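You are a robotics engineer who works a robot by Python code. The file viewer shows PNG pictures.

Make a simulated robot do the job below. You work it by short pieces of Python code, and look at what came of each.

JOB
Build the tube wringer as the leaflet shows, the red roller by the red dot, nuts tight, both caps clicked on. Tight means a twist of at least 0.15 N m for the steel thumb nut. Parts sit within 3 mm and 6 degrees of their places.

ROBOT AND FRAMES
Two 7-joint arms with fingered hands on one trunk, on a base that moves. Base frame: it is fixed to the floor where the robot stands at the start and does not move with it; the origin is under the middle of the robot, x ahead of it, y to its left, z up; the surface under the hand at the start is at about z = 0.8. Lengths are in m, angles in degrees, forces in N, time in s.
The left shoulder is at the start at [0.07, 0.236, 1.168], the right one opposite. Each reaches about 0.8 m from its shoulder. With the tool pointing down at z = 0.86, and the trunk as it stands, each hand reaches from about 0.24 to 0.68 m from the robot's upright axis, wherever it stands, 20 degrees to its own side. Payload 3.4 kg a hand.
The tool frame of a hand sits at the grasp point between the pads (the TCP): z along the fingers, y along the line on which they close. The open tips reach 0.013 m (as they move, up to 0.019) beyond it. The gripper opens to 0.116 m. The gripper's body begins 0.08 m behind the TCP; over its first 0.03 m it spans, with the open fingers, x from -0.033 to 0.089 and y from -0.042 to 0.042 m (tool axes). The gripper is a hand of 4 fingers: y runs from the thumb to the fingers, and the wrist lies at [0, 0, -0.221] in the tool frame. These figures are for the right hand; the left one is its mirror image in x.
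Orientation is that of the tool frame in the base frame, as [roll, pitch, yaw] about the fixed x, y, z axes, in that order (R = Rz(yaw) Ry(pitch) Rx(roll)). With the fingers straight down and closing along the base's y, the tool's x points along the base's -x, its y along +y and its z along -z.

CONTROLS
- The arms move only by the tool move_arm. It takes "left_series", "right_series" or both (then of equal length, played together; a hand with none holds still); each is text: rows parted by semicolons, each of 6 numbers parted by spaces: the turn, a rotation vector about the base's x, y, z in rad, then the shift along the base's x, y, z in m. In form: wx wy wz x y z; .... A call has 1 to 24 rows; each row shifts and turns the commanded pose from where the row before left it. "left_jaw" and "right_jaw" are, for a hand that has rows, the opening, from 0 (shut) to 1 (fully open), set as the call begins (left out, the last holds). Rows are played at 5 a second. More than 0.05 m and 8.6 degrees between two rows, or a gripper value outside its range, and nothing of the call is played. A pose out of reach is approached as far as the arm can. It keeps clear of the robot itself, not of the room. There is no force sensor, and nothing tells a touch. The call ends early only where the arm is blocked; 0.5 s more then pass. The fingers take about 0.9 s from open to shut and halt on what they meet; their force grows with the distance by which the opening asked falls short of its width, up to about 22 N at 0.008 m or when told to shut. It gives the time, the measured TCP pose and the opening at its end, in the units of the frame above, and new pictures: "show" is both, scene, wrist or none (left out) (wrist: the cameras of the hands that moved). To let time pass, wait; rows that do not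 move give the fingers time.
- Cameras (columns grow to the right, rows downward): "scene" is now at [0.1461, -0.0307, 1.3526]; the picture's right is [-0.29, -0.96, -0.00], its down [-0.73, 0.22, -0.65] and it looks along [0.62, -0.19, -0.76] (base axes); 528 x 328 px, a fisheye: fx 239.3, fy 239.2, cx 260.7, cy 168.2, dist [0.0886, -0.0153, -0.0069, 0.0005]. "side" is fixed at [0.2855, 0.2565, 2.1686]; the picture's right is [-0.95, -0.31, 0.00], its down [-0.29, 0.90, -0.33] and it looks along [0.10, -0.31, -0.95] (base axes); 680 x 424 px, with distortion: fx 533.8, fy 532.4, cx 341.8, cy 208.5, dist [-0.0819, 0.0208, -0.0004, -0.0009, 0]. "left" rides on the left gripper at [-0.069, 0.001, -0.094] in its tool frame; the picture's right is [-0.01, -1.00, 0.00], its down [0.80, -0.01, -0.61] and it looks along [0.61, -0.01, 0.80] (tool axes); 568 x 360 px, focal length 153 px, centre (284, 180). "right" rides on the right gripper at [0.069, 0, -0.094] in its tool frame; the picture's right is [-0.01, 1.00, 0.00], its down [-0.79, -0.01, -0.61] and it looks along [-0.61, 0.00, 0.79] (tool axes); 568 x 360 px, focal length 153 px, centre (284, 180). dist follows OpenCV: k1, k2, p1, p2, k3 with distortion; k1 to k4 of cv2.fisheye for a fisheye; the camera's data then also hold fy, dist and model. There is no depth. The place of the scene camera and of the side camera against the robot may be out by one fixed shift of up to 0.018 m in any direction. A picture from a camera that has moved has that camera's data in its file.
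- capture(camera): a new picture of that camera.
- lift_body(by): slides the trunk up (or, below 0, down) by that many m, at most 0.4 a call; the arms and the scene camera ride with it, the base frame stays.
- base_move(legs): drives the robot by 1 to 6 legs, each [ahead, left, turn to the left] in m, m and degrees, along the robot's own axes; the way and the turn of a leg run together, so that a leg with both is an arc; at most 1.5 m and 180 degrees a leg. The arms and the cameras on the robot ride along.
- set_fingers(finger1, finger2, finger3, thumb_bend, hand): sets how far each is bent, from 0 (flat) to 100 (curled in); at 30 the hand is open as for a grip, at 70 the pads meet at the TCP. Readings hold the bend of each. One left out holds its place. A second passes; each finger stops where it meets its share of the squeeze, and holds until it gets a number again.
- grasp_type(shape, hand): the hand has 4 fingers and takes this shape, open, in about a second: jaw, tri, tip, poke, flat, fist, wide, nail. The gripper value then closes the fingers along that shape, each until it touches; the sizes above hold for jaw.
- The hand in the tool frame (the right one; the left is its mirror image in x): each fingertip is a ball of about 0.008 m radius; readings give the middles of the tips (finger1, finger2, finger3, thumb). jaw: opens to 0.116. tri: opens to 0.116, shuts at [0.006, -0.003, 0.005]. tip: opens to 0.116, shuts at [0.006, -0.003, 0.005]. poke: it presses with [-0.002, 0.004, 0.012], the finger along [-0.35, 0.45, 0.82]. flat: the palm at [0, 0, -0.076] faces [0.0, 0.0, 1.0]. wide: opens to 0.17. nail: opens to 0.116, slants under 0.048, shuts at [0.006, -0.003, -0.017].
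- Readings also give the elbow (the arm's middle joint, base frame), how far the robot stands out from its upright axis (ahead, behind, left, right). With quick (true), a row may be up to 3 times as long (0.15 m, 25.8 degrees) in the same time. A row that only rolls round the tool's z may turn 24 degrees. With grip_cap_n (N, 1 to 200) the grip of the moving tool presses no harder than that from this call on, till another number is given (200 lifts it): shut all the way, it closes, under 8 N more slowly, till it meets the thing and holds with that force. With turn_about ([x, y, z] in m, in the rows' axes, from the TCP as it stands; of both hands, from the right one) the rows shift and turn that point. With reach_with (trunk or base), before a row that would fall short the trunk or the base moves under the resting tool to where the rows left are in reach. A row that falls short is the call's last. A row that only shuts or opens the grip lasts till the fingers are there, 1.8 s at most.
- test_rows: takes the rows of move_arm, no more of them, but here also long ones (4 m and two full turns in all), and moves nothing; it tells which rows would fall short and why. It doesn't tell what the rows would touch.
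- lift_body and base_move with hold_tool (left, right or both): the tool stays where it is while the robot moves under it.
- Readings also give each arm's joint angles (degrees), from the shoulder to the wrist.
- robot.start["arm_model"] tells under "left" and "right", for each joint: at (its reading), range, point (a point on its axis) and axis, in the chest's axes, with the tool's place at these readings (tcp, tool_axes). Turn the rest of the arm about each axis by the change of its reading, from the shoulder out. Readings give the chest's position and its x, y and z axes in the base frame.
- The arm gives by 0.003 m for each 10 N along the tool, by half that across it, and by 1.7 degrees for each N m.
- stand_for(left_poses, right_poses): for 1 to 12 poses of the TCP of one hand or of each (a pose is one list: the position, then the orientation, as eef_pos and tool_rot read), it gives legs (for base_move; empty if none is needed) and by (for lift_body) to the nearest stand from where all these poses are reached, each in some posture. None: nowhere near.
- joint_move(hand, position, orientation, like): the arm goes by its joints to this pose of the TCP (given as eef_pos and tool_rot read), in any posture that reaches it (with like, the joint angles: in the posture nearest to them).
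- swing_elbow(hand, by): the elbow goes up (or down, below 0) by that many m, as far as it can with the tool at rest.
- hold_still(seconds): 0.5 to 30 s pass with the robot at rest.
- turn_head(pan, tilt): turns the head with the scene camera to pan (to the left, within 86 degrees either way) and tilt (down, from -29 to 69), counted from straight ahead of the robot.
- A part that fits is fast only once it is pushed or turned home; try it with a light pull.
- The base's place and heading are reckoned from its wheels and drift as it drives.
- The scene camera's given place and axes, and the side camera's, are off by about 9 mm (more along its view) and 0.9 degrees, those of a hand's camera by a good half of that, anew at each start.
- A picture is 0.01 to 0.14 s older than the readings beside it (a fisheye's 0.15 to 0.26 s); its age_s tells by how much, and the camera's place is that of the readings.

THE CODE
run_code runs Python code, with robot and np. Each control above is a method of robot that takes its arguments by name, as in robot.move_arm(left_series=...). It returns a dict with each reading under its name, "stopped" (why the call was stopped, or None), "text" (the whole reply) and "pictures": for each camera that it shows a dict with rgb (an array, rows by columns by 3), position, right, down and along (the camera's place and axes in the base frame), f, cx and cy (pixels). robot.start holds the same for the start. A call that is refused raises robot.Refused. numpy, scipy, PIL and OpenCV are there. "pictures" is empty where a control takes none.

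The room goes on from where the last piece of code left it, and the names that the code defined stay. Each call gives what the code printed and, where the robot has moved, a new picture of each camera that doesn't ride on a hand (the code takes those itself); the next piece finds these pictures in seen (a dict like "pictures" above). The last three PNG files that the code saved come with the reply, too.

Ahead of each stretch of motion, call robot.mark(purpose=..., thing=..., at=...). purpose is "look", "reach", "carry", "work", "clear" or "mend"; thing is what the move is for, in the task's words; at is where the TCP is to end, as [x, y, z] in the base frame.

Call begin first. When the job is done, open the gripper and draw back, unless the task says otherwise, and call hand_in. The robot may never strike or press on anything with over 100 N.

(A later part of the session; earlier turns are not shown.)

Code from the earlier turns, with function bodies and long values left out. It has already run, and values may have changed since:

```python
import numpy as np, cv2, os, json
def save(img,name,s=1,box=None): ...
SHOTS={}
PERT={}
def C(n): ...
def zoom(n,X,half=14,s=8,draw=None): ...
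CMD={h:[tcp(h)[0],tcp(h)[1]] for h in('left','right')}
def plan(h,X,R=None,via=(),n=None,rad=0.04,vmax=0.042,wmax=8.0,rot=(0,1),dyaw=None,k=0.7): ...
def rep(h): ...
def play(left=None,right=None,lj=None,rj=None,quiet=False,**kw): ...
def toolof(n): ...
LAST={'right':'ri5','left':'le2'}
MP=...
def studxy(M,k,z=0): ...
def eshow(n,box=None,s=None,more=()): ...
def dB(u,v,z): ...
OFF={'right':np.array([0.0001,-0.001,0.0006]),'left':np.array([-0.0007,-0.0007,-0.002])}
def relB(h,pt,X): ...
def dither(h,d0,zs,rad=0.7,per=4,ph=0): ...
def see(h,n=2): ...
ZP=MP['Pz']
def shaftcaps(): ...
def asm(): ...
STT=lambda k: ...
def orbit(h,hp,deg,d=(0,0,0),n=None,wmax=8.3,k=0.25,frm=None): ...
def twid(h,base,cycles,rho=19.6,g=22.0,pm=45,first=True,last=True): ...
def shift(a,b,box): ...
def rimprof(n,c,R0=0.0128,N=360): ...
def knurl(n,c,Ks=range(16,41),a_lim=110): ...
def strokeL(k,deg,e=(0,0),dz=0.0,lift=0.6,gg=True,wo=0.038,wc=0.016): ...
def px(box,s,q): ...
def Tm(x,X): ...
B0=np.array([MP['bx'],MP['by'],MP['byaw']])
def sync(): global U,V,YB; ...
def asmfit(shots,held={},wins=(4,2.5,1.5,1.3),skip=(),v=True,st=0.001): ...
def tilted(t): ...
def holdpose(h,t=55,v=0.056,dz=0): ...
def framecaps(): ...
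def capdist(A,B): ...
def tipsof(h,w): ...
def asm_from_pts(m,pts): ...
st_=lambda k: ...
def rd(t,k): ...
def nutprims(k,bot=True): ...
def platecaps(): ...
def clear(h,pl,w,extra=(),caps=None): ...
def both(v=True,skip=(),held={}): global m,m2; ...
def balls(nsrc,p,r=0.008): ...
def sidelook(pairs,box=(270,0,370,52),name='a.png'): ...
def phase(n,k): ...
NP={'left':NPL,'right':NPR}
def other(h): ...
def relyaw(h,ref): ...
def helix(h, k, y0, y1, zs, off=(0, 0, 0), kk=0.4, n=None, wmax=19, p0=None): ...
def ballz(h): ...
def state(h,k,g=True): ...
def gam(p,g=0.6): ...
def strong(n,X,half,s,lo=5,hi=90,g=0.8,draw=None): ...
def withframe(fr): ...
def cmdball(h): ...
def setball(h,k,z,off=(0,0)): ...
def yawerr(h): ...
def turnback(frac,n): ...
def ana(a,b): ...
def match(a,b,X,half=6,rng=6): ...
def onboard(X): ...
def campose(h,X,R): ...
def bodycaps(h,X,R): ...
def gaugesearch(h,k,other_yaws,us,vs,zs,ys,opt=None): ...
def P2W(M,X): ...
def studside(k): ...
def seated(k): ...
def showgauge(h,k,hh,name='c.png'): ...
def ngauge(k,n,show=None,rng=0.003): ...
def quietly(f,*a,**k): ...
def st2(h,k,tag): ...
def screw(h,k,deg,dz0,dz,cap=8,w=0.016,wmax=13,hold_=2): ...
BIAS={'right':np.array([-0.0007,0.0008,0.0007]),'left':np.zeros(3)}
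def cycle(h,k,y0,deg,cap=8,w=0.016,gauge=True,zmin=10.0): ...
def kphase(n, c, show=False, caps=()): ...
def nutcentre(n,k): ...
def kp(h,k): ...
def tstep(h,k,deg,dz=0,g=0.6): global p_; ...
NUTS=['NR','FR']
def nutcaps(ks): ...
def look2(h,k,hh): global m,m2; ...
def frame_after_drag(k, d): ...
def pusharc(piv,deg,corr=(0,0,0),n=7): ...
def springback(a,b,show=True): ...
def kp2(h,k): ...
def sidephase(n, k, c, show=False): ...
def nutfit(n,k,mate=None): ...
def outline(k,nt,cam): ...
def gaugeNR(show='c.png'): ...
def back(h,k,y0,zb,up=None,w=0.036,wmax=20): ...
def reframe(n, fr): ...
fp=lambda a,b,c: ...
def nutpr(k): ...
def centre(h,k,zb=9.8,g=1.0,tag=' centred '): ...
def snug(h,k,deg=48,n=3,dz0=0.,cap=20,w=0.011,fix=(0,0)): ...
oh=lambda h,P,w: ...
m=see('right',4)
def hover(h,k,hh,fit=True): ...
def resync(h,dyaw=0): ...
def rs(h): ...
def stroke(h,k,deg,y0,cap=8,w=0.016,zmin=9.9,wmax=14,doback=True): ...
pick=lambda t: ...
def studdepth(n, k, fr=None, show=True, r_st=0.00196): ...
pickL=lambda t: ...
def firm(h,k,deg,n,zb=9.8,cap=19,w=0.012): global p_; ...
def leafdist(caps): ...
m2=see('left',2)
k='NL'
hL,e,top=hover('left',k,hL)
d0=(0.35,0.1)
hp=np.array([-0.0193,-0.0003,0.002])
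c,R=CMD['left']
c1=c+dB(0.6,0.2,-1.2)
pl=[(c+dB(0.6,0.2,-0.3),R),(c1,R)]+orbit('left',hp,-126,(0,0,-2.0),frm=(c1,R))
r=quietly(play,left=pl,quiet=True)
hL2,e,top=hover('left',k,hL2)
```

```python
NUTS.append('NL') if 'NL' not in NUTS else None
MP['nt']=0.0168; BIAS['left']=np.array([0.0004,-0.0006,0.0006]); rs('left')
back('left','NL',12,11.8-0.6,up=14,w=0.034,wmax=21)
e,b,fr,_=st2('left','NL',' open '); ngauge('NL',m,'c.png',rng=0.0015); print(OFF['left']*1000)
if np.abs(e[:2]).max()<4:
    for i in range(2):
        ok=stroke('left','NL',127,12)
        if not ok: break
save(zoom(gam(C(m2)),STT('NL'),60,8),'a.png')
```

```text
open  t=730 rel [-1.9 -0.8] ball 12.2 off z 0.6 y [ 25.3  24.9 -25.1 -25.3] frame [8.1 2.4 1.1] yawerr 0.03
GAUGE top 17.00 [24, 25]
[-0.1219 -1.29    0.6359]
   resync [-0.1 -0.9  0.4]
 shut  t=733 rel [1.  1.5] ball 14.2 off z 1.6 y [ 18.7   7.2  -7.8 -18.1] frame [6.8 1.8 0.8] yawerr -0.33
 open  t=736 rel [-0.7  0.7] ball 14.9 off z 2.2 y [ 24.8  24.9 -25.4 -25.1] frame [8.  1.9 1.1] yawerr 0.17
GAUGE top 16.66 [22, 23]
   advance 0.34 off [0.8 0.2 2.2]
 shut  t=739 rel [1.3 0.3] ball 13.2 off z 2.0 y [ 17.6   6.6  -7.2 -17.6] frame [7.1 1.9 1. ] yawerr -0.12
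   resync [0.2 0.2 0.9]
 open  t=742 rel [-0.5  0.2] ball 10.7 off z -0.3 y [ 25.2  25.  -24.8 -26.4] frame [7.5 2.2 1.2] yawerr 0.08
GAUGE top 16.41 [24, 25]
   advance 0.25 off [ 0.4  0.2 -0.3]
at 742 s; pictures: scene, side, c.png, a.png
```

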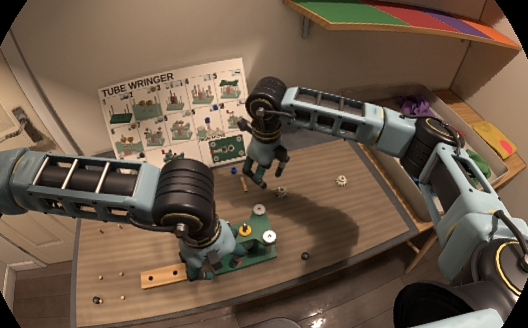

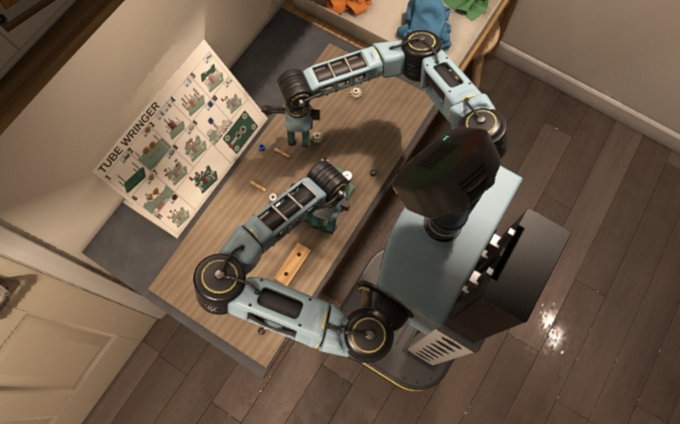

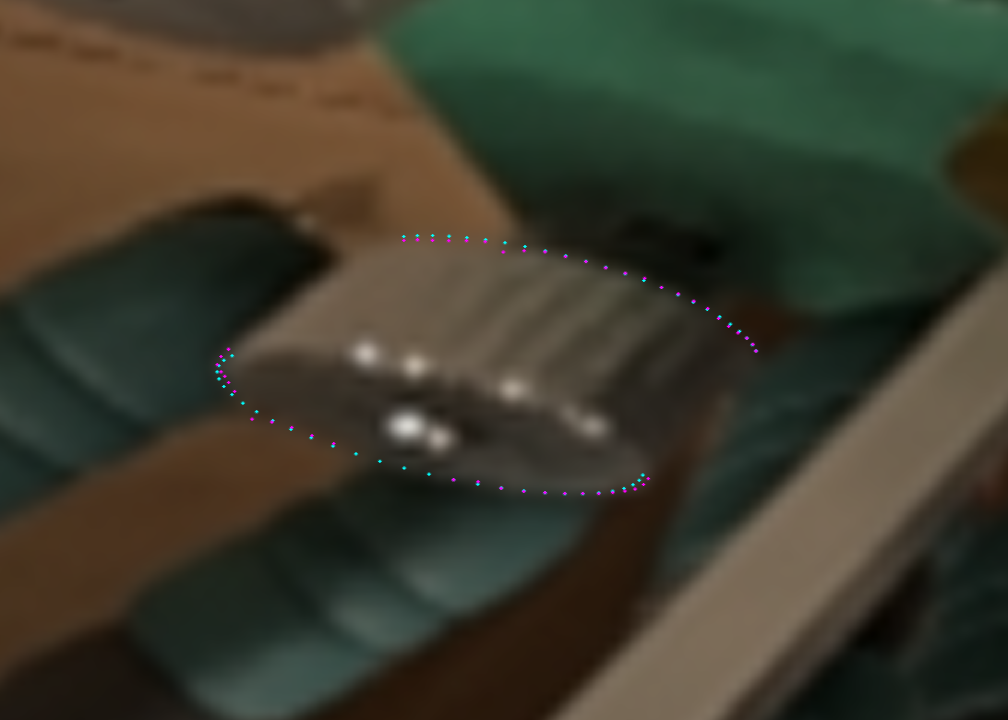

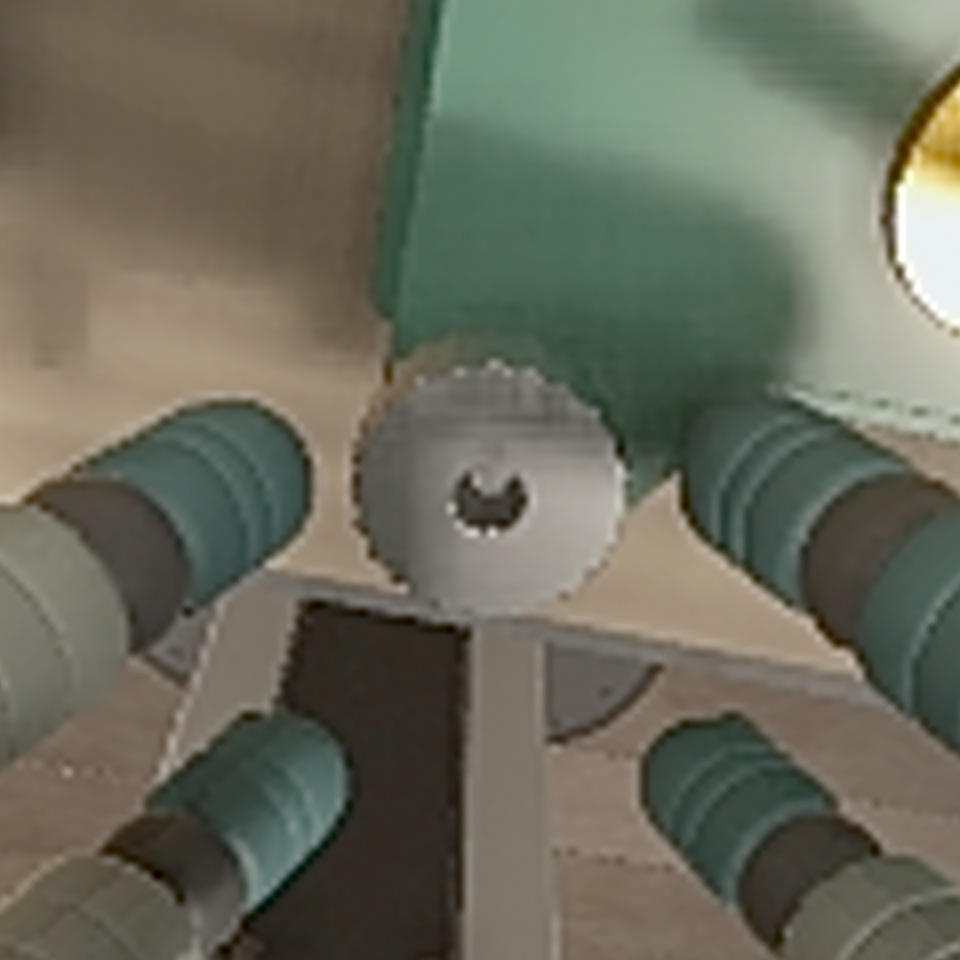

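```python
for i in range(7):
    n0=MP['nt']; ok=stroke('left','NL',127,12)
    if not ok or n0-MP['nt']<0.0001: break
print(ok); _=studdepth(m2,'NL'); save(zoom(gam(C(m2)),STT('NL'),60,8),'a.png')
```

```text
shut  t=746 rel [0.7 0.1] ball 13.4 off z 1.5 y [ 17.7   6.8  -9.2 -18.4] frame [7.1 1.8 1. ] yawerr -0.12
 open  t=749 rel [-0.7  0.7] ball 11.6 off z 1.3 y [ 24.5  25.2 -24.  -25.1] frame [7.5 1.6 1.1] yawerr 0.11
GAUGE top 16.13 [20, 25]
   advance 0.28 off [0.4 0.5 1.3]
   resync [0.9 0.3 0.6]
 shut  t=753 rel [1.  0.4] ball 13.1 off z 1.7 y [ 17.1   7.7  -6.9 -17.8] frame [6.9 2.3 0.9] yawerr -0.03
 open  t=756 rel [-0.7  0.7] ball 12.6 off z 1.5 y [ 24.6  25.  -25.1 -25.7] frame [7.1 2.1 1.1] yawerr -0.06
GAUGE top 15.72 [20, 27]
   advance 0.41 off [-0.   0.7  1.5]
 shut  t=759 rel [0.6 1.4] ball 12.5 off z 2.1 y [ 19.3   6.7  -8.1 -17.8] frame [6.1 1.9 0.9] yawerr -0.03
   resync [-0.1  0.7  0.9]
 open  t=762 rel [-0.7 -0.9] ball 11.4 off z 2.0 y [ 26.   23.2 -25.5 -24.4] frame [7.2 1.5 1.2] yawerr 0.11
GAUGE top 15.27 [22, 27]
   advance 0.45 off [ 0.1 -0.9  2. ]
 shut  t=765 rel [0.6 0. ] ball 11.3 off z 1.5 y [ 15.2   8.6  -9.3 -15.3] frame [6.7 2.6 0.9] yawerr -0.16
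 open  t=768 rel [-0.5  2. ] ball 10.8 off z 0.5 y [ 24.2  25.  -23.6 -25.1] frame [7.5 2.1 1.2] yawerr 0.29
GAUGE top 15.03 [19, 21]
   advance 0.24 off [0.6 1.2 0.5]
 shut  t=771 rel [0.6 0.7] ball 11.8 off z 1.3 y [ 18.9   8.   -6.6 -18.2] frame [6.2 2.8 1. ] yawerr -0.35
   resync [-0.2  1.   0.6]
 open  t=774 rel [-1.6  0.2] ball 9.1 off z -0.4 y [ 25.5  25.  -25.1 -24.9] frame [7.3 1.6 1.2] yawerr 0.32
GAUGE top 14.58 [19, 28]
   advance 0.45 off [-0.2 -0.4 -0.4]
   resync [-0.1 -0.9  0.1]
 shut  t=777 rel [0.4 0. ] ball 12.8 off z 1.3 y [ 17.8   9.7  -8.7 -17.8] frame [6.2 2.4 0.8] yawerr -0.06
 open  t=781 rel [-0.1 -0.1] ball 9.6 off z -0.0 y [ 24.1  24.8 -24.5 -24.3] frame [6.8 1.8 1.1] yawerr 0.24
GAUGE top 14.38 [19, 26]
   advance 0.20 off [ 0.3 -0.8 -0. ]
 shut  t=784 rel [-0.3  0.7] ball 11.9 off z 0.7 y [ 16.3  10.2  -9.8 -13.5] frame [6.2 2.3 1.1] yawerr 0.23
   resync [-0.   0.9  0. ]
 open  t=787 rel [ 0.1 -0.6] ball 11.0 off z 0.4 y [ 25.2  24.1 -25.  -26. ] frame [7.6 1.6 1.1] yawerr -0.10
GAUGE top 13.96 [21, 25]
   advance 0.42 off [ 1.6 -1.6  0.4]
True
le527_ NL t 787.0 view 26 depth 2.62 hole r 3.39 blur 0.20 shift [ 0.01 -0.22] levels [ 97.  14. 111.] rms 18.5
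at 787 s; pictures: scene, side, c.png, a.png
```

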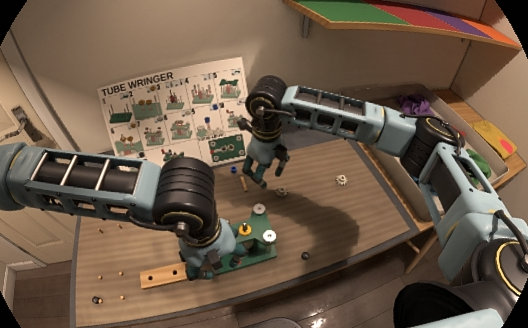

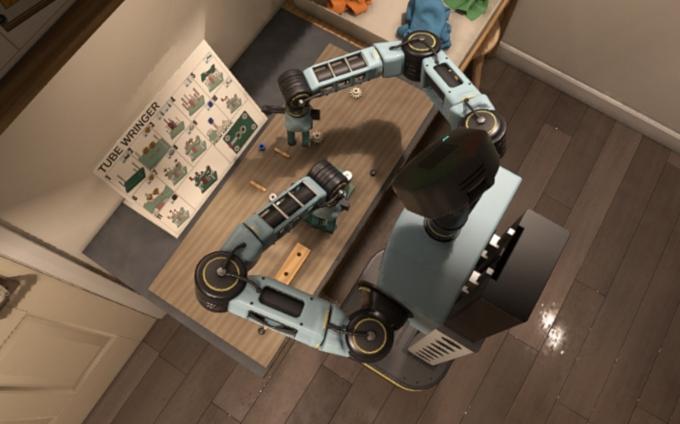

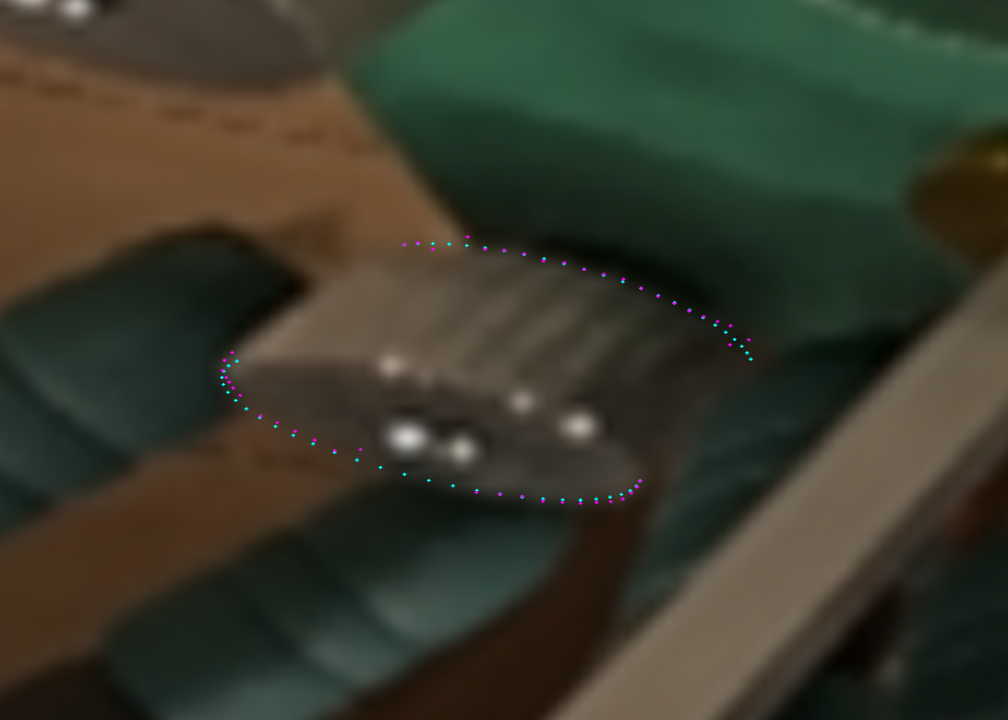

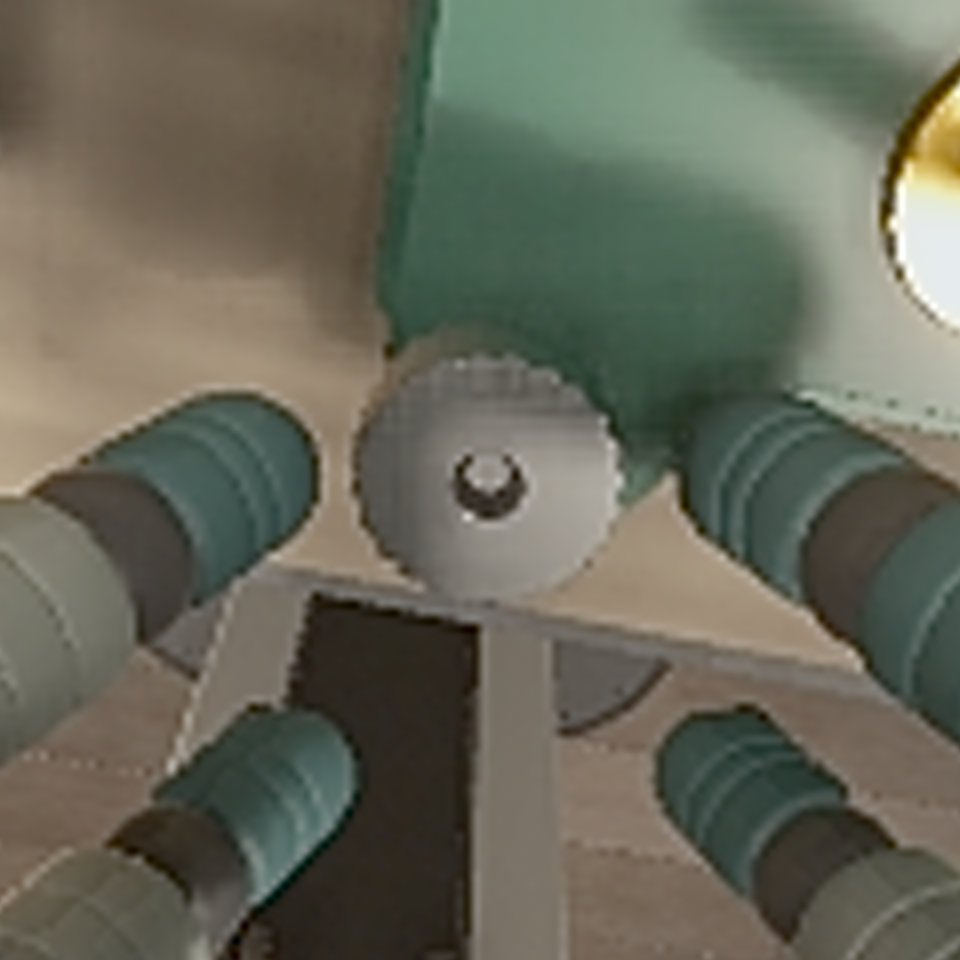

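```python
for i in range(2):
    n0=MP['nt']; ok=stroke('left','NL',127,12); _=studdepth(m2,'NL'); kp('left','NL')
    if not ok: break
print(ok); save(zoom(gam(C(m2)),STT('NL'),60,8),'a.png')
```

```text
shut  t=791 rel [0.1 1.5] ball 11.3 off z 1.4 y [ 18.5   6.8  -7.5 -17.6] frame [7.2 1.9 0.9] yawerr 0.23
 open  t=794 rel [-0.3  0.3] ball 10.3 off z 0.8 y [ 24.7  25.2 -24.8 -24.6] frame [7.3 1.5 1.1] yawerr 0.17
GAUGE top 13.61 [18, 23]
   advance 0.35 off [ 0.4 -1.   0.8]
le531_ NL t 794.5 view 26 depth 2.10 hole r 3.34 blur 0.20 shift [ 0.18 -0.15] levels [107.  15. 126.] rms 22.5
   phase rel frame 5.9 [(7.8, 0.15, 138), (4.3, 0.06, 35), (7.6, 0.12, 174)] nut in tool [-20.   -0.3   1.7]
 shut  t=798 rel [-0.2  1.9] ball 11.7 off z 2.1 y [ 17.   14.8 -14.6 -15.5] frame [6.8 2.2 0.9] yawerr 0.01
 open  t=801 rel [-1.1  1.9] ball 9.6 off z 0.1 y [ 24.7  24.4 -24.9 -25. ] frame [7.  1.2 1.1] yawerr -0.03
GAUGE top 13.44 [19, 24]
   advance 0.16 off [-0.   0.2  0.1]
le535_ NL t 800.8 view 26 depth 1.80 hole r 3.39 blur 0.20 shift [ 0.05 -0.22] levels [118.  18. 135.] rms 22.0
   phase rel frame 14.0 [(0.9, 0.13, 146), (0.2, 0.22, 38), (0.7, 0.15, 184)] nut in tool [-20.7  -1.7   1.1]
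True
at 801 s; pictures: scene, side, c.png, a.png
```

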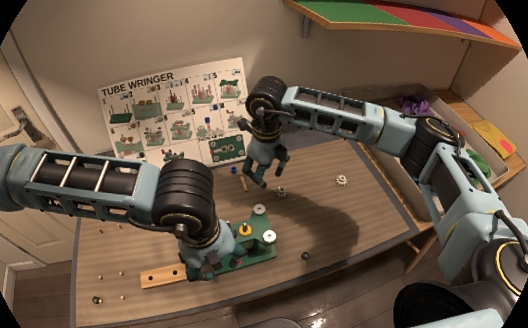

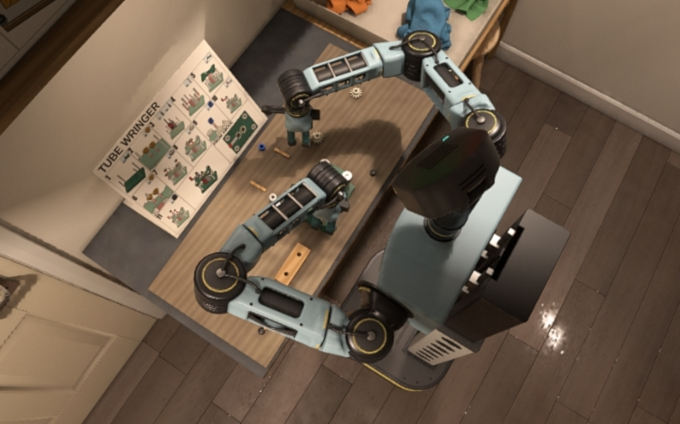

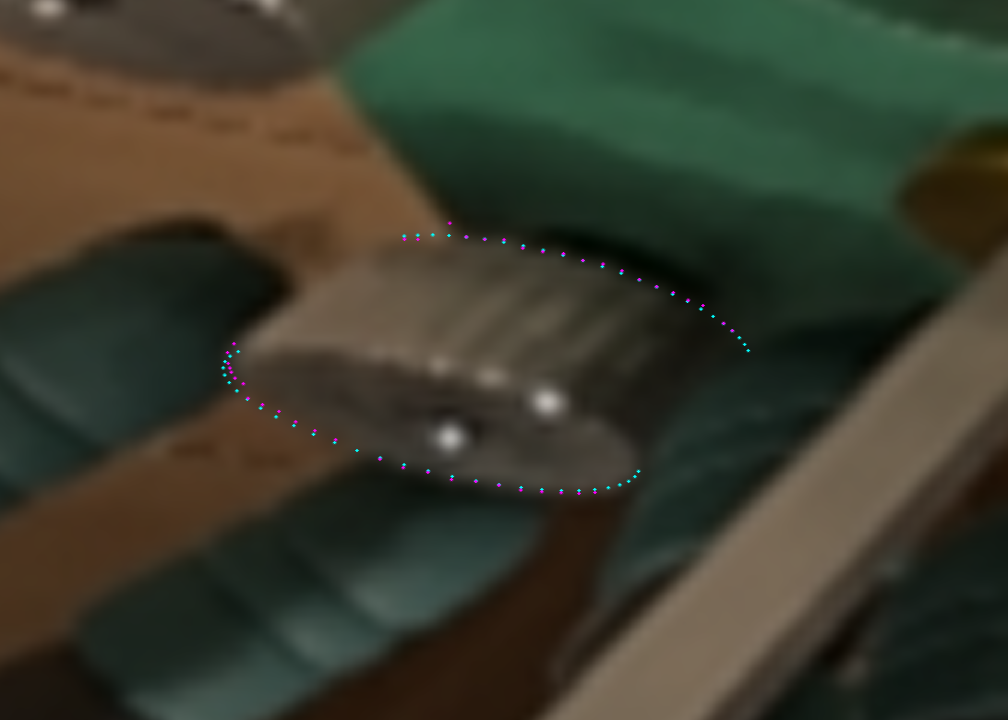

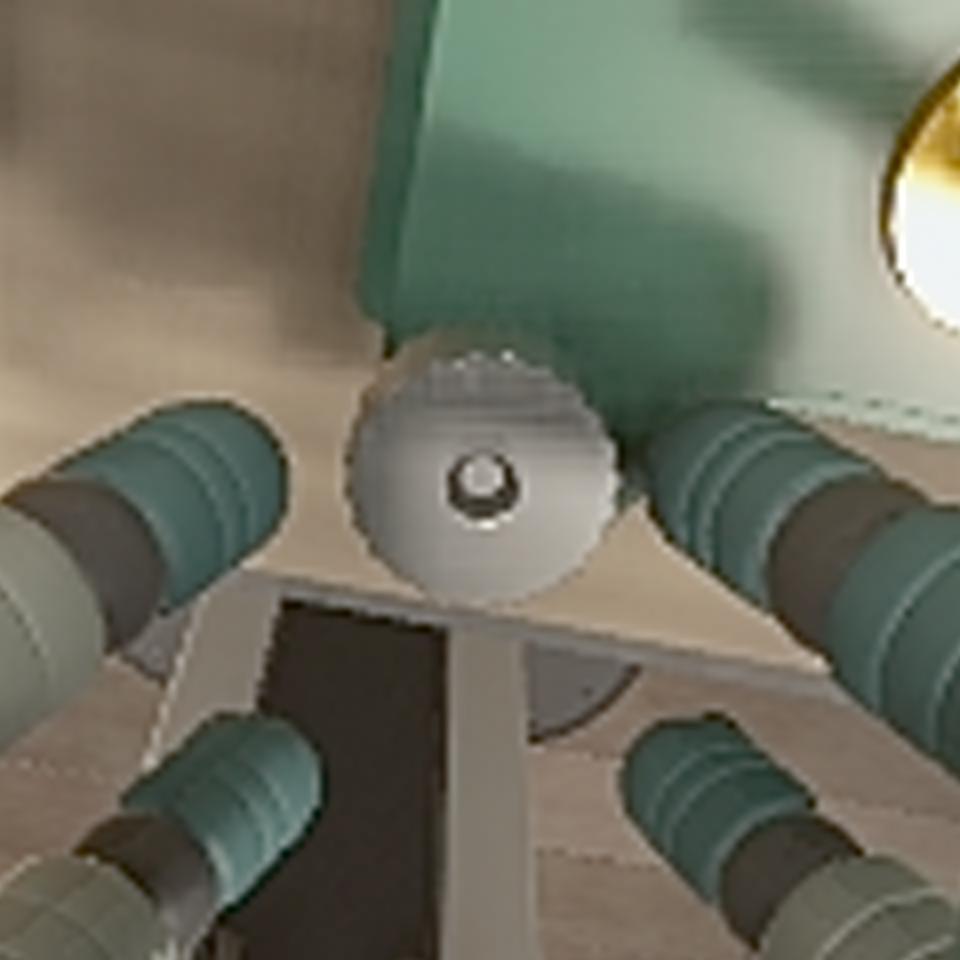

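```python
MP['nt']=0.0128; p_=kp('left','NL')
firm('left','NL',52.5,5,cap=22,w=0.008,zb=9.5); _=studdepth(m2,'NL')
mA=see('right',8); PERT[mA]=PERT[m].copy(); save(strong(mA,np.r_[STT('NL')[:2],ZP+0.008],30,9,lo=4,hi=130,g=0.8),'b.png')
```

```text
phase rel frame 14.2 [(1.1, 0.13, 145), (0.5, 0.23, 40), (0.9, 0.15, 186)] nut in tool [-20.4  -1.7   1.7]
fix [-1.1 -1.5] ball 9.2
held: lag deg [ 0.15  0.48 -0.1 ] off [0.3 0.5 0.7] y [ 14.5   5.1  -5.2 -15.1] z [4.7 1.3 1.4 4.4] None
 open  t=805 rel [1.9 0.7] ball 12.0 off z 1.9 y [ 25.4  25.1 -23.6 -25.8] frame [7.3 1.7 1.3] yawerr -0.02
   phase rel frame 10.4 [(11.1, 0.08, 83), (13.4, 0.15, 52), (12.3, 0.1, 135)] nut in tool [-17.8  -1.4   3.5]
moved (mod 15) 3.8 of 52
le539_ NL t 804.6 view 27 depth 1.59 hole r 3.37 blur 0.20 shift [ 0.3  -0.08] levels [85. 24. 77.] rms 20.2
at 805 s; pictures: scene, side, a.png, b.png
```

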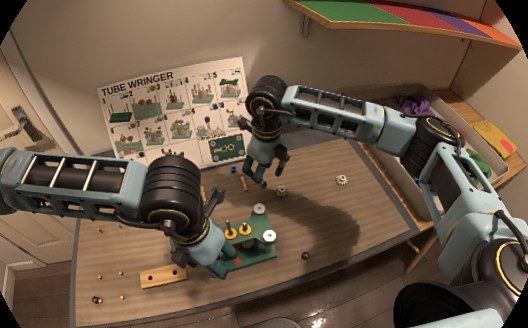

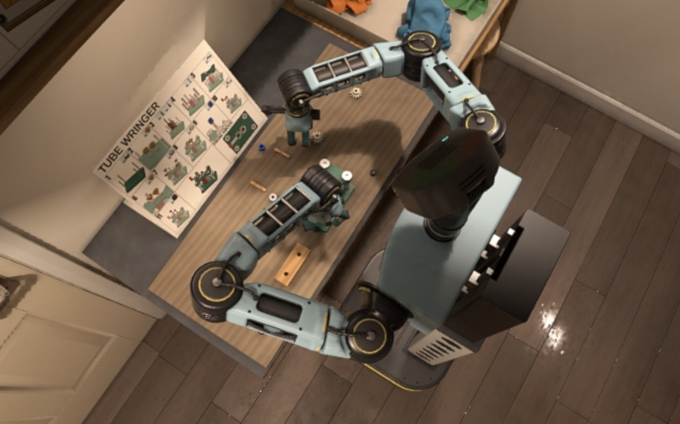

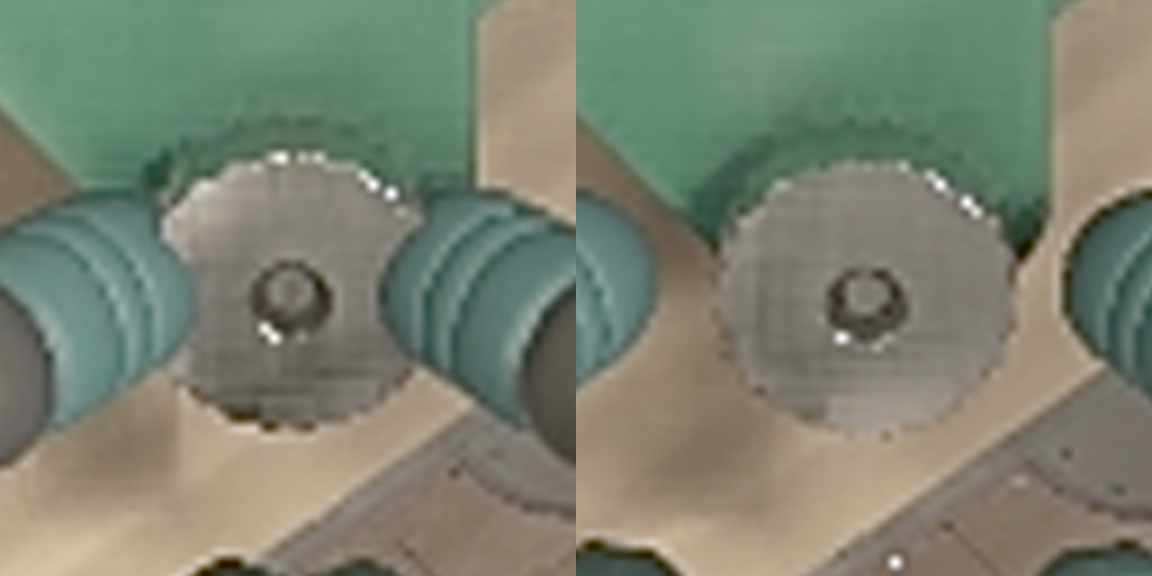

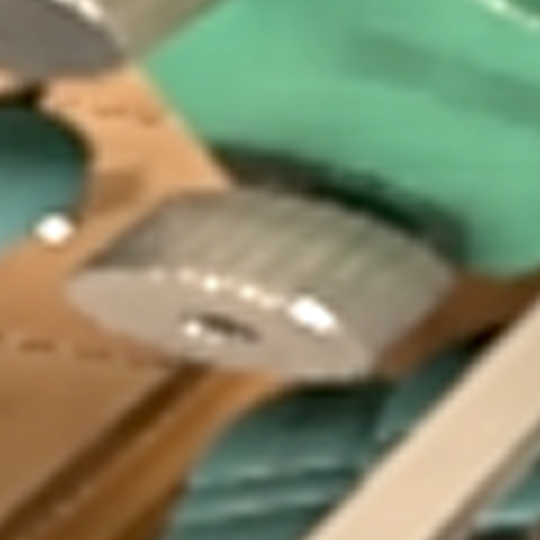

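```python
ngauge('NL',mA,None,rng=0.0015); cA=nutfit(mA,'NL',LAST['left']); print(sidephase(mA,'NL',cA)); MP['nt']=0.0128
firm('left','NL',37.5,3,cap=22,w=0.008,zb=9.3); _=studdepth(m2,'NL')
mB=see('right',8); PERT[mB]=PERT[m].copy(); save(np.hstack([strong(n,np.r_[STT('NL')[:2],ZP+0.008],30,9,lo=4,hi=130,g=0.8) for n in(mA,mB)]),'b.png')
ngauge('NL',mB,None,rng=0.0015); cB=nutfit(mB,'NL',LAST['left']); print(sidephase(mB,'NL',cB)); MP['nt']=0.0128
```

```text
GAUGE top 13.30 [23, 29]
(np.float64(14.649767051342382), np.float64(1.2515005069364522), np.float64(0.7724680608799982), np.float64(69.70866963915562))
fix [ 1.  -1.2] ball 11.0
held: lag deg [0.61 0.39 0.2 ] off [0.6 5.1 0.6] y [ 12.2   4.   -3.5 -13.3] z [ 3.1  0.  -1.2  3.5] None
 open  t=808 rel [0.3 1.7] ball 11.8 off z 3.2 y [ 25.3  25.5 -24.8 -25.2] frame [6.6 0.8 0.9] yawerr -0.06
   phase rel frame 2.3 [(3.6, 0.19, 160), (4.8, 0.13, 57), (3.8, 0.17, 217)] nut in tool [-20.2  -0.7   2.9]
moved (mod 15) 8.1 of 38
le544_ NL t 807.9 view 26 depth 1.14 hole r 3.50 blur 0.20 shift [-0.08 -0.51] levels [233.  54. 262.] rms 40.5
GAUGE top 13.40 [21, 23]
(np.float64(2.282765895653043), np.float64(1.010048893602229), np.float64(0.6089444433522655), np.float64(69.67550537624254))
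at 808 s; pictures: scene, side, a.png, b.png
```

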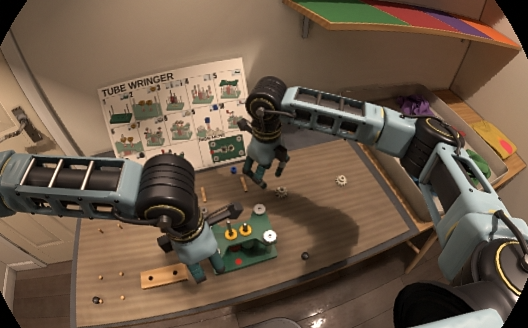

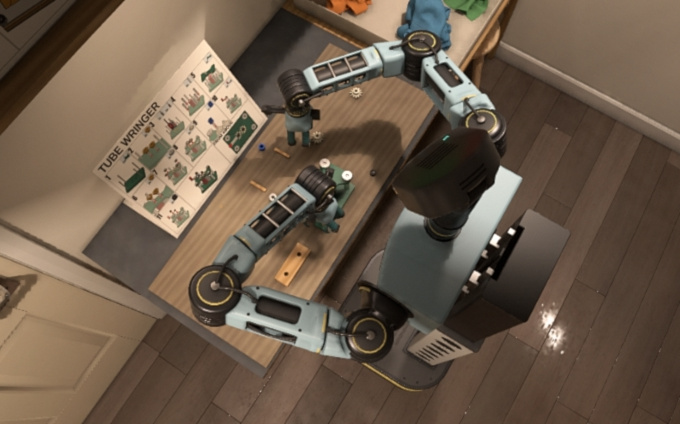

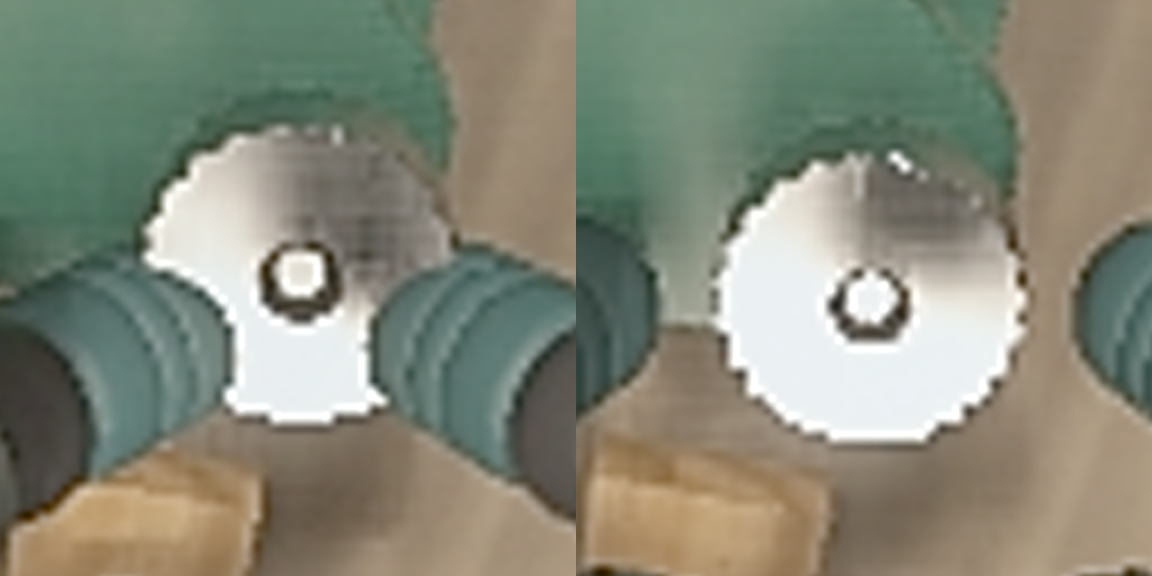

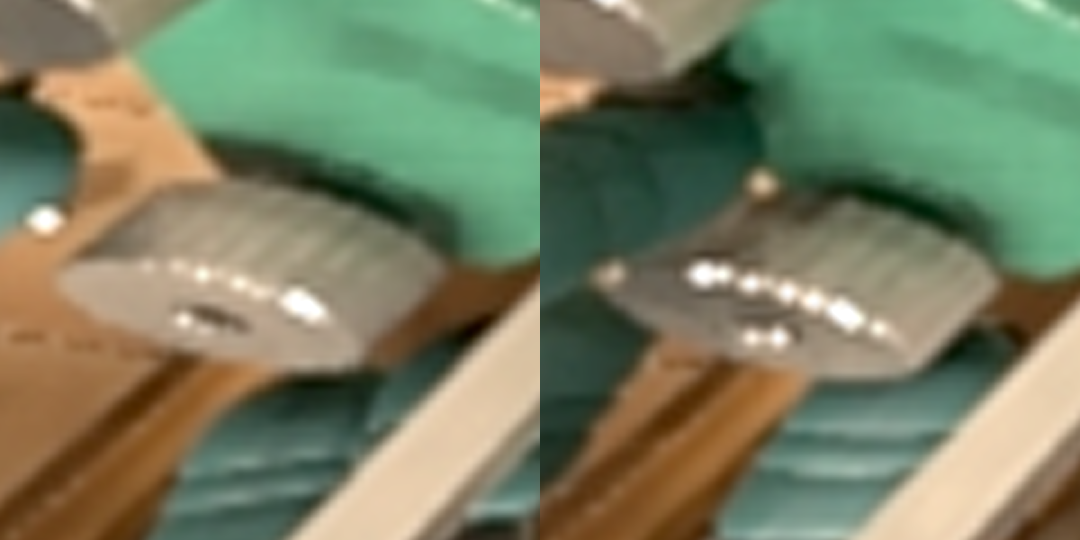

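```python
firm('left','NL',26,2,cap=22,w=0.008,zb=9.3); _=studdepth(m2,'NL')
mC=see('right',8); PERT[mC]=PERT[m].copy(); save(np.hstack([strong(n,np.r_[STT('NL')[:2],ZP+0.008],30,9,lo=4,hi=130,g=0.8) for n in(mB,mC)]),'b.png')
ngauge('NL',mC,None,rng=0.0015); MP['nt']=0.0128
```

```text
fix [-0.9 -0.7] ball 10.4
held: lag deg [0.58 0.26 0.3 ] off [3.6 2.  0.1] y [ 2.8  0.8 -6.6 -5.2] z [-1.5 -1.1  2.3  0.8] None
 open  t=811 rel [5.7 4.9] ball 8.5 off z 1.2 y [ 26.1  24.9 -25.  -24.9] frame [ 3.4 -2.3  6.2] yawerr 0.27
   phase rel frame 8.8 [(6.9, 0.02, 27), (0.5, 0.25, 25), (0.6, 0.11, 52)] nut in tool [-22.8  -5.4  -0.4]
moved (mod 15) 8.5 of 26
le549_ NL t 810.9 view 25 depth 3.57 hole r 3.60 blur 1.20 shift [ 0.08 -0.78] levels [ 72. 216. 135.] rms 45.4
GAUGE top 13.45 [16, 13]
at 811 s; pictures: scene, side, a.png, b.png
```

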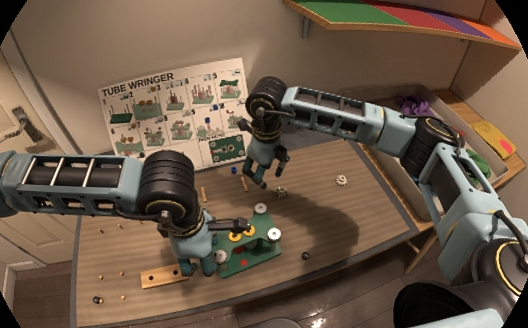

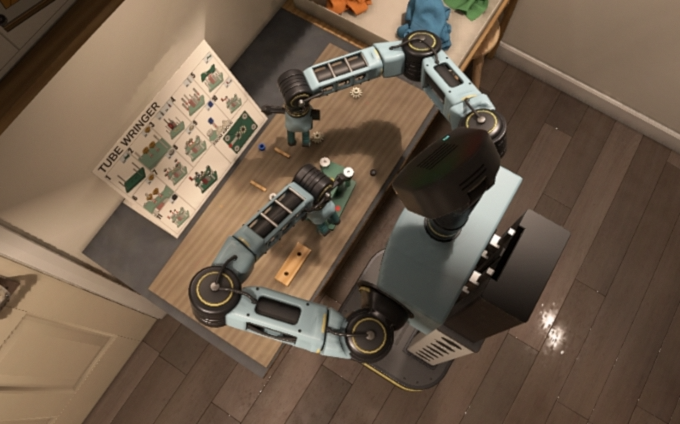

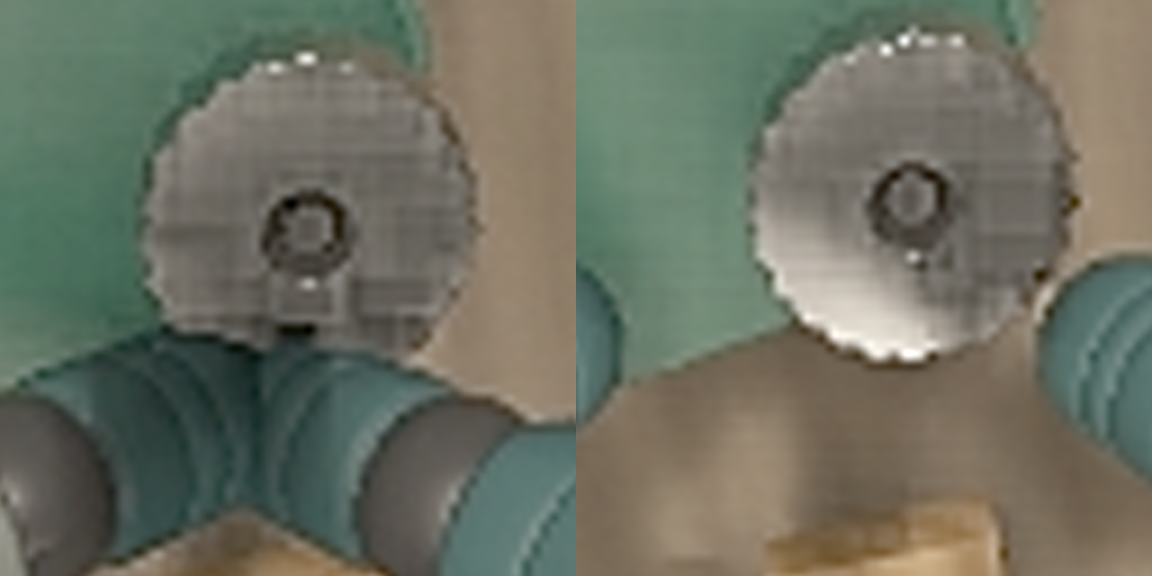

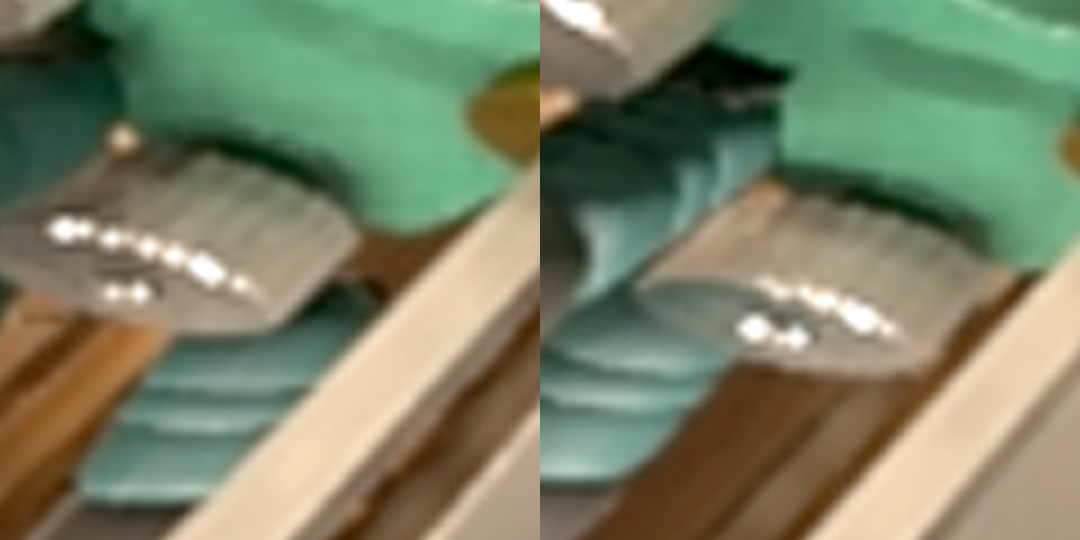

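```python
m2=see('left',6); m=see('right',6)
save(np.vstack([C(m2)['rgb'],C(m)['rgb']]),'a.png',2)
asmfit([m2,m],wins=(9,7,5,3,2,1.3),skip=())
for g,n in(('left',m2),('right',m)): OFF[g]=toolof(n)[0]-CMD[g][0]
print(OFF, relB('left',NP['left'],STT('NL')))
kp('left','NL'); _=studdepth(m2,'NL'); save(eshow(m2),'b.png')
```

```text
bx=477.13(0.75) by=-195.74(0.76) byaw=-7.34(0.13)
le552_ pert [0.08 0.82 1.75] [-0.    0.01 -0.01] sd [0.74 0.76 0.39] pw:29/0.15 pa:4/0.54 pb:3/0.37 psh:28/0.19 eu-1:37/0.47 bush:6/1.13
ri553_ pert [ 0.03 -0.72  1.47] [-0.04  0.    0.03] sd [0.75 0.76 0.33] pw:16/0.09 psh:14/0.16 eu1:35/0.16 eu-1:2/0.53 ev1:22/0.31 bush:7/0.36
frame: shift [ 0.6 -4.6] turn 7.1
{'right': array([ 0.0003, -0.0023,  0.0017]), 'left': array([0.001 , 0.0011, 0.0036])} [10.9547 10.1203 -1.2578]
   phase rel frame 11.8 [(4.2, 0.28, 125), (6.0, 0.16, 57), (4.5, 0.23, 182)] nut in tool [-32.3  -7.1   2. ]
le552_ NL t 810.9 view 20 depth 1.70 hole r 3.45 blur 0.20 shift [ 0.12 -0.03] levels [68. 22. 59.] rms 14.2
at 811 s; pictures: a.png, b.png
```

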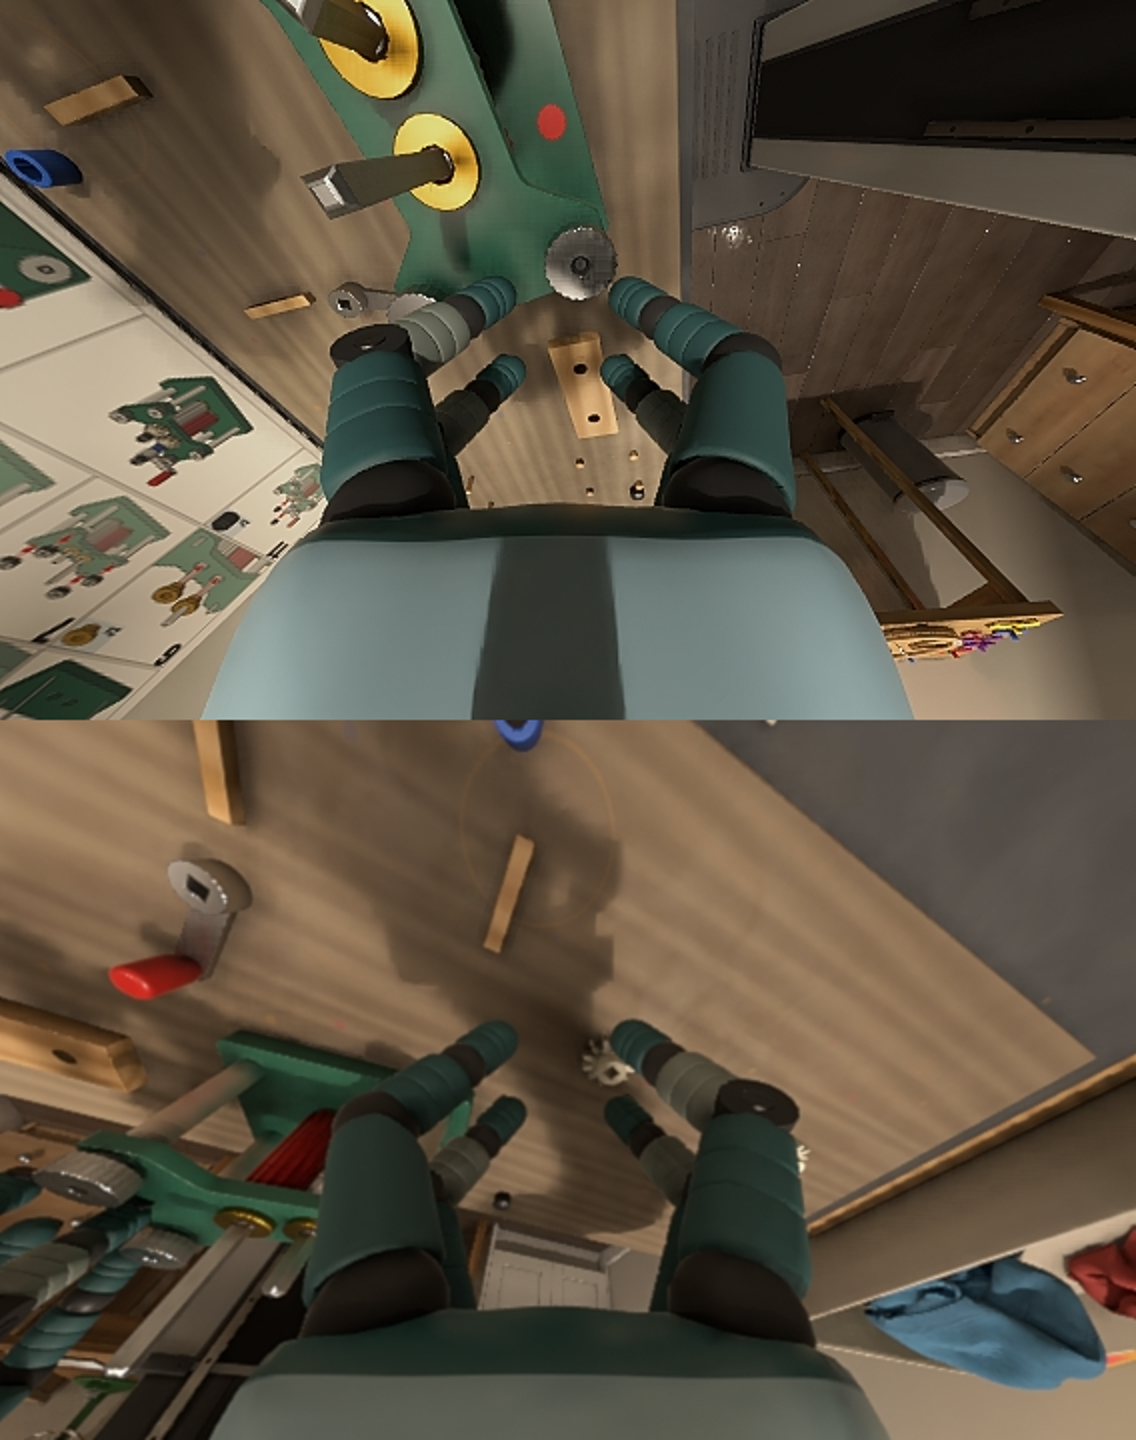

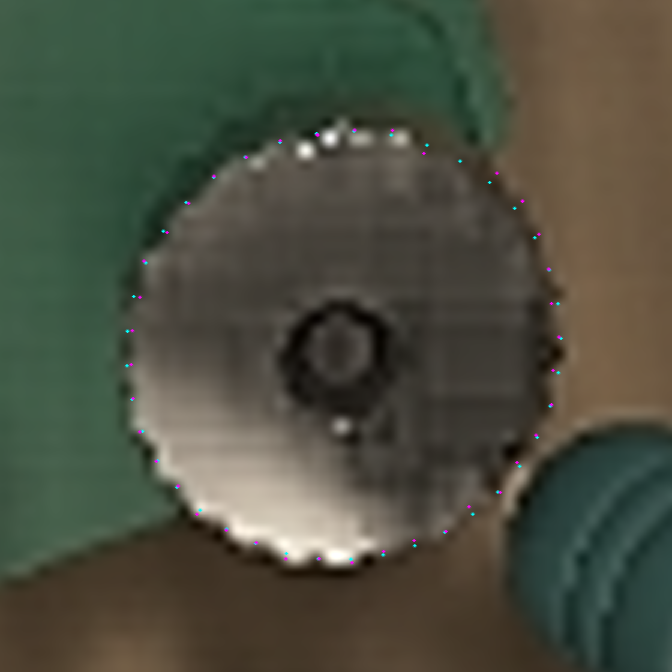

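```python
for k_ in('NL','FL'):
    MP['nt']=0.0134; ngauge(k_,m,'c.png' if k_=='NL' else None,rng=0.0012)
MP['nt']=0.0128
# NL history from the static right camera, each against the plate's near-left outline
for t_ in (787,794.5,800.8,804.6,807.9):
    nl=[n for n in SHOTS if n.startswith('le') and n in PERT and abs(SHOTS[n]['st']['time']-t_)<0.2]
    print(t_,nl)
save(np.hstack([strong(n,np.r_[studxy(dict(MP,bx=B0[0]+0.0072,by=B0[1]+0.0014,byaw=B0[2]+0.019),'NL')[:2],ZP+0.008],26,8,lo=4,hi=130,g=0.8) for n in('ri532_','ri536_',mA)]),'a.png')
```

```text
GAUGE top 13.44 [23, 18]
GAUGE top 13.61 [23, 27]
787 ['le527_']
794.5 ['le531_']
800.8 ['le535_']
804.6 ['le539_']
807.9 ['le544_']
at 811 s; pictures: c.png, a.png
```

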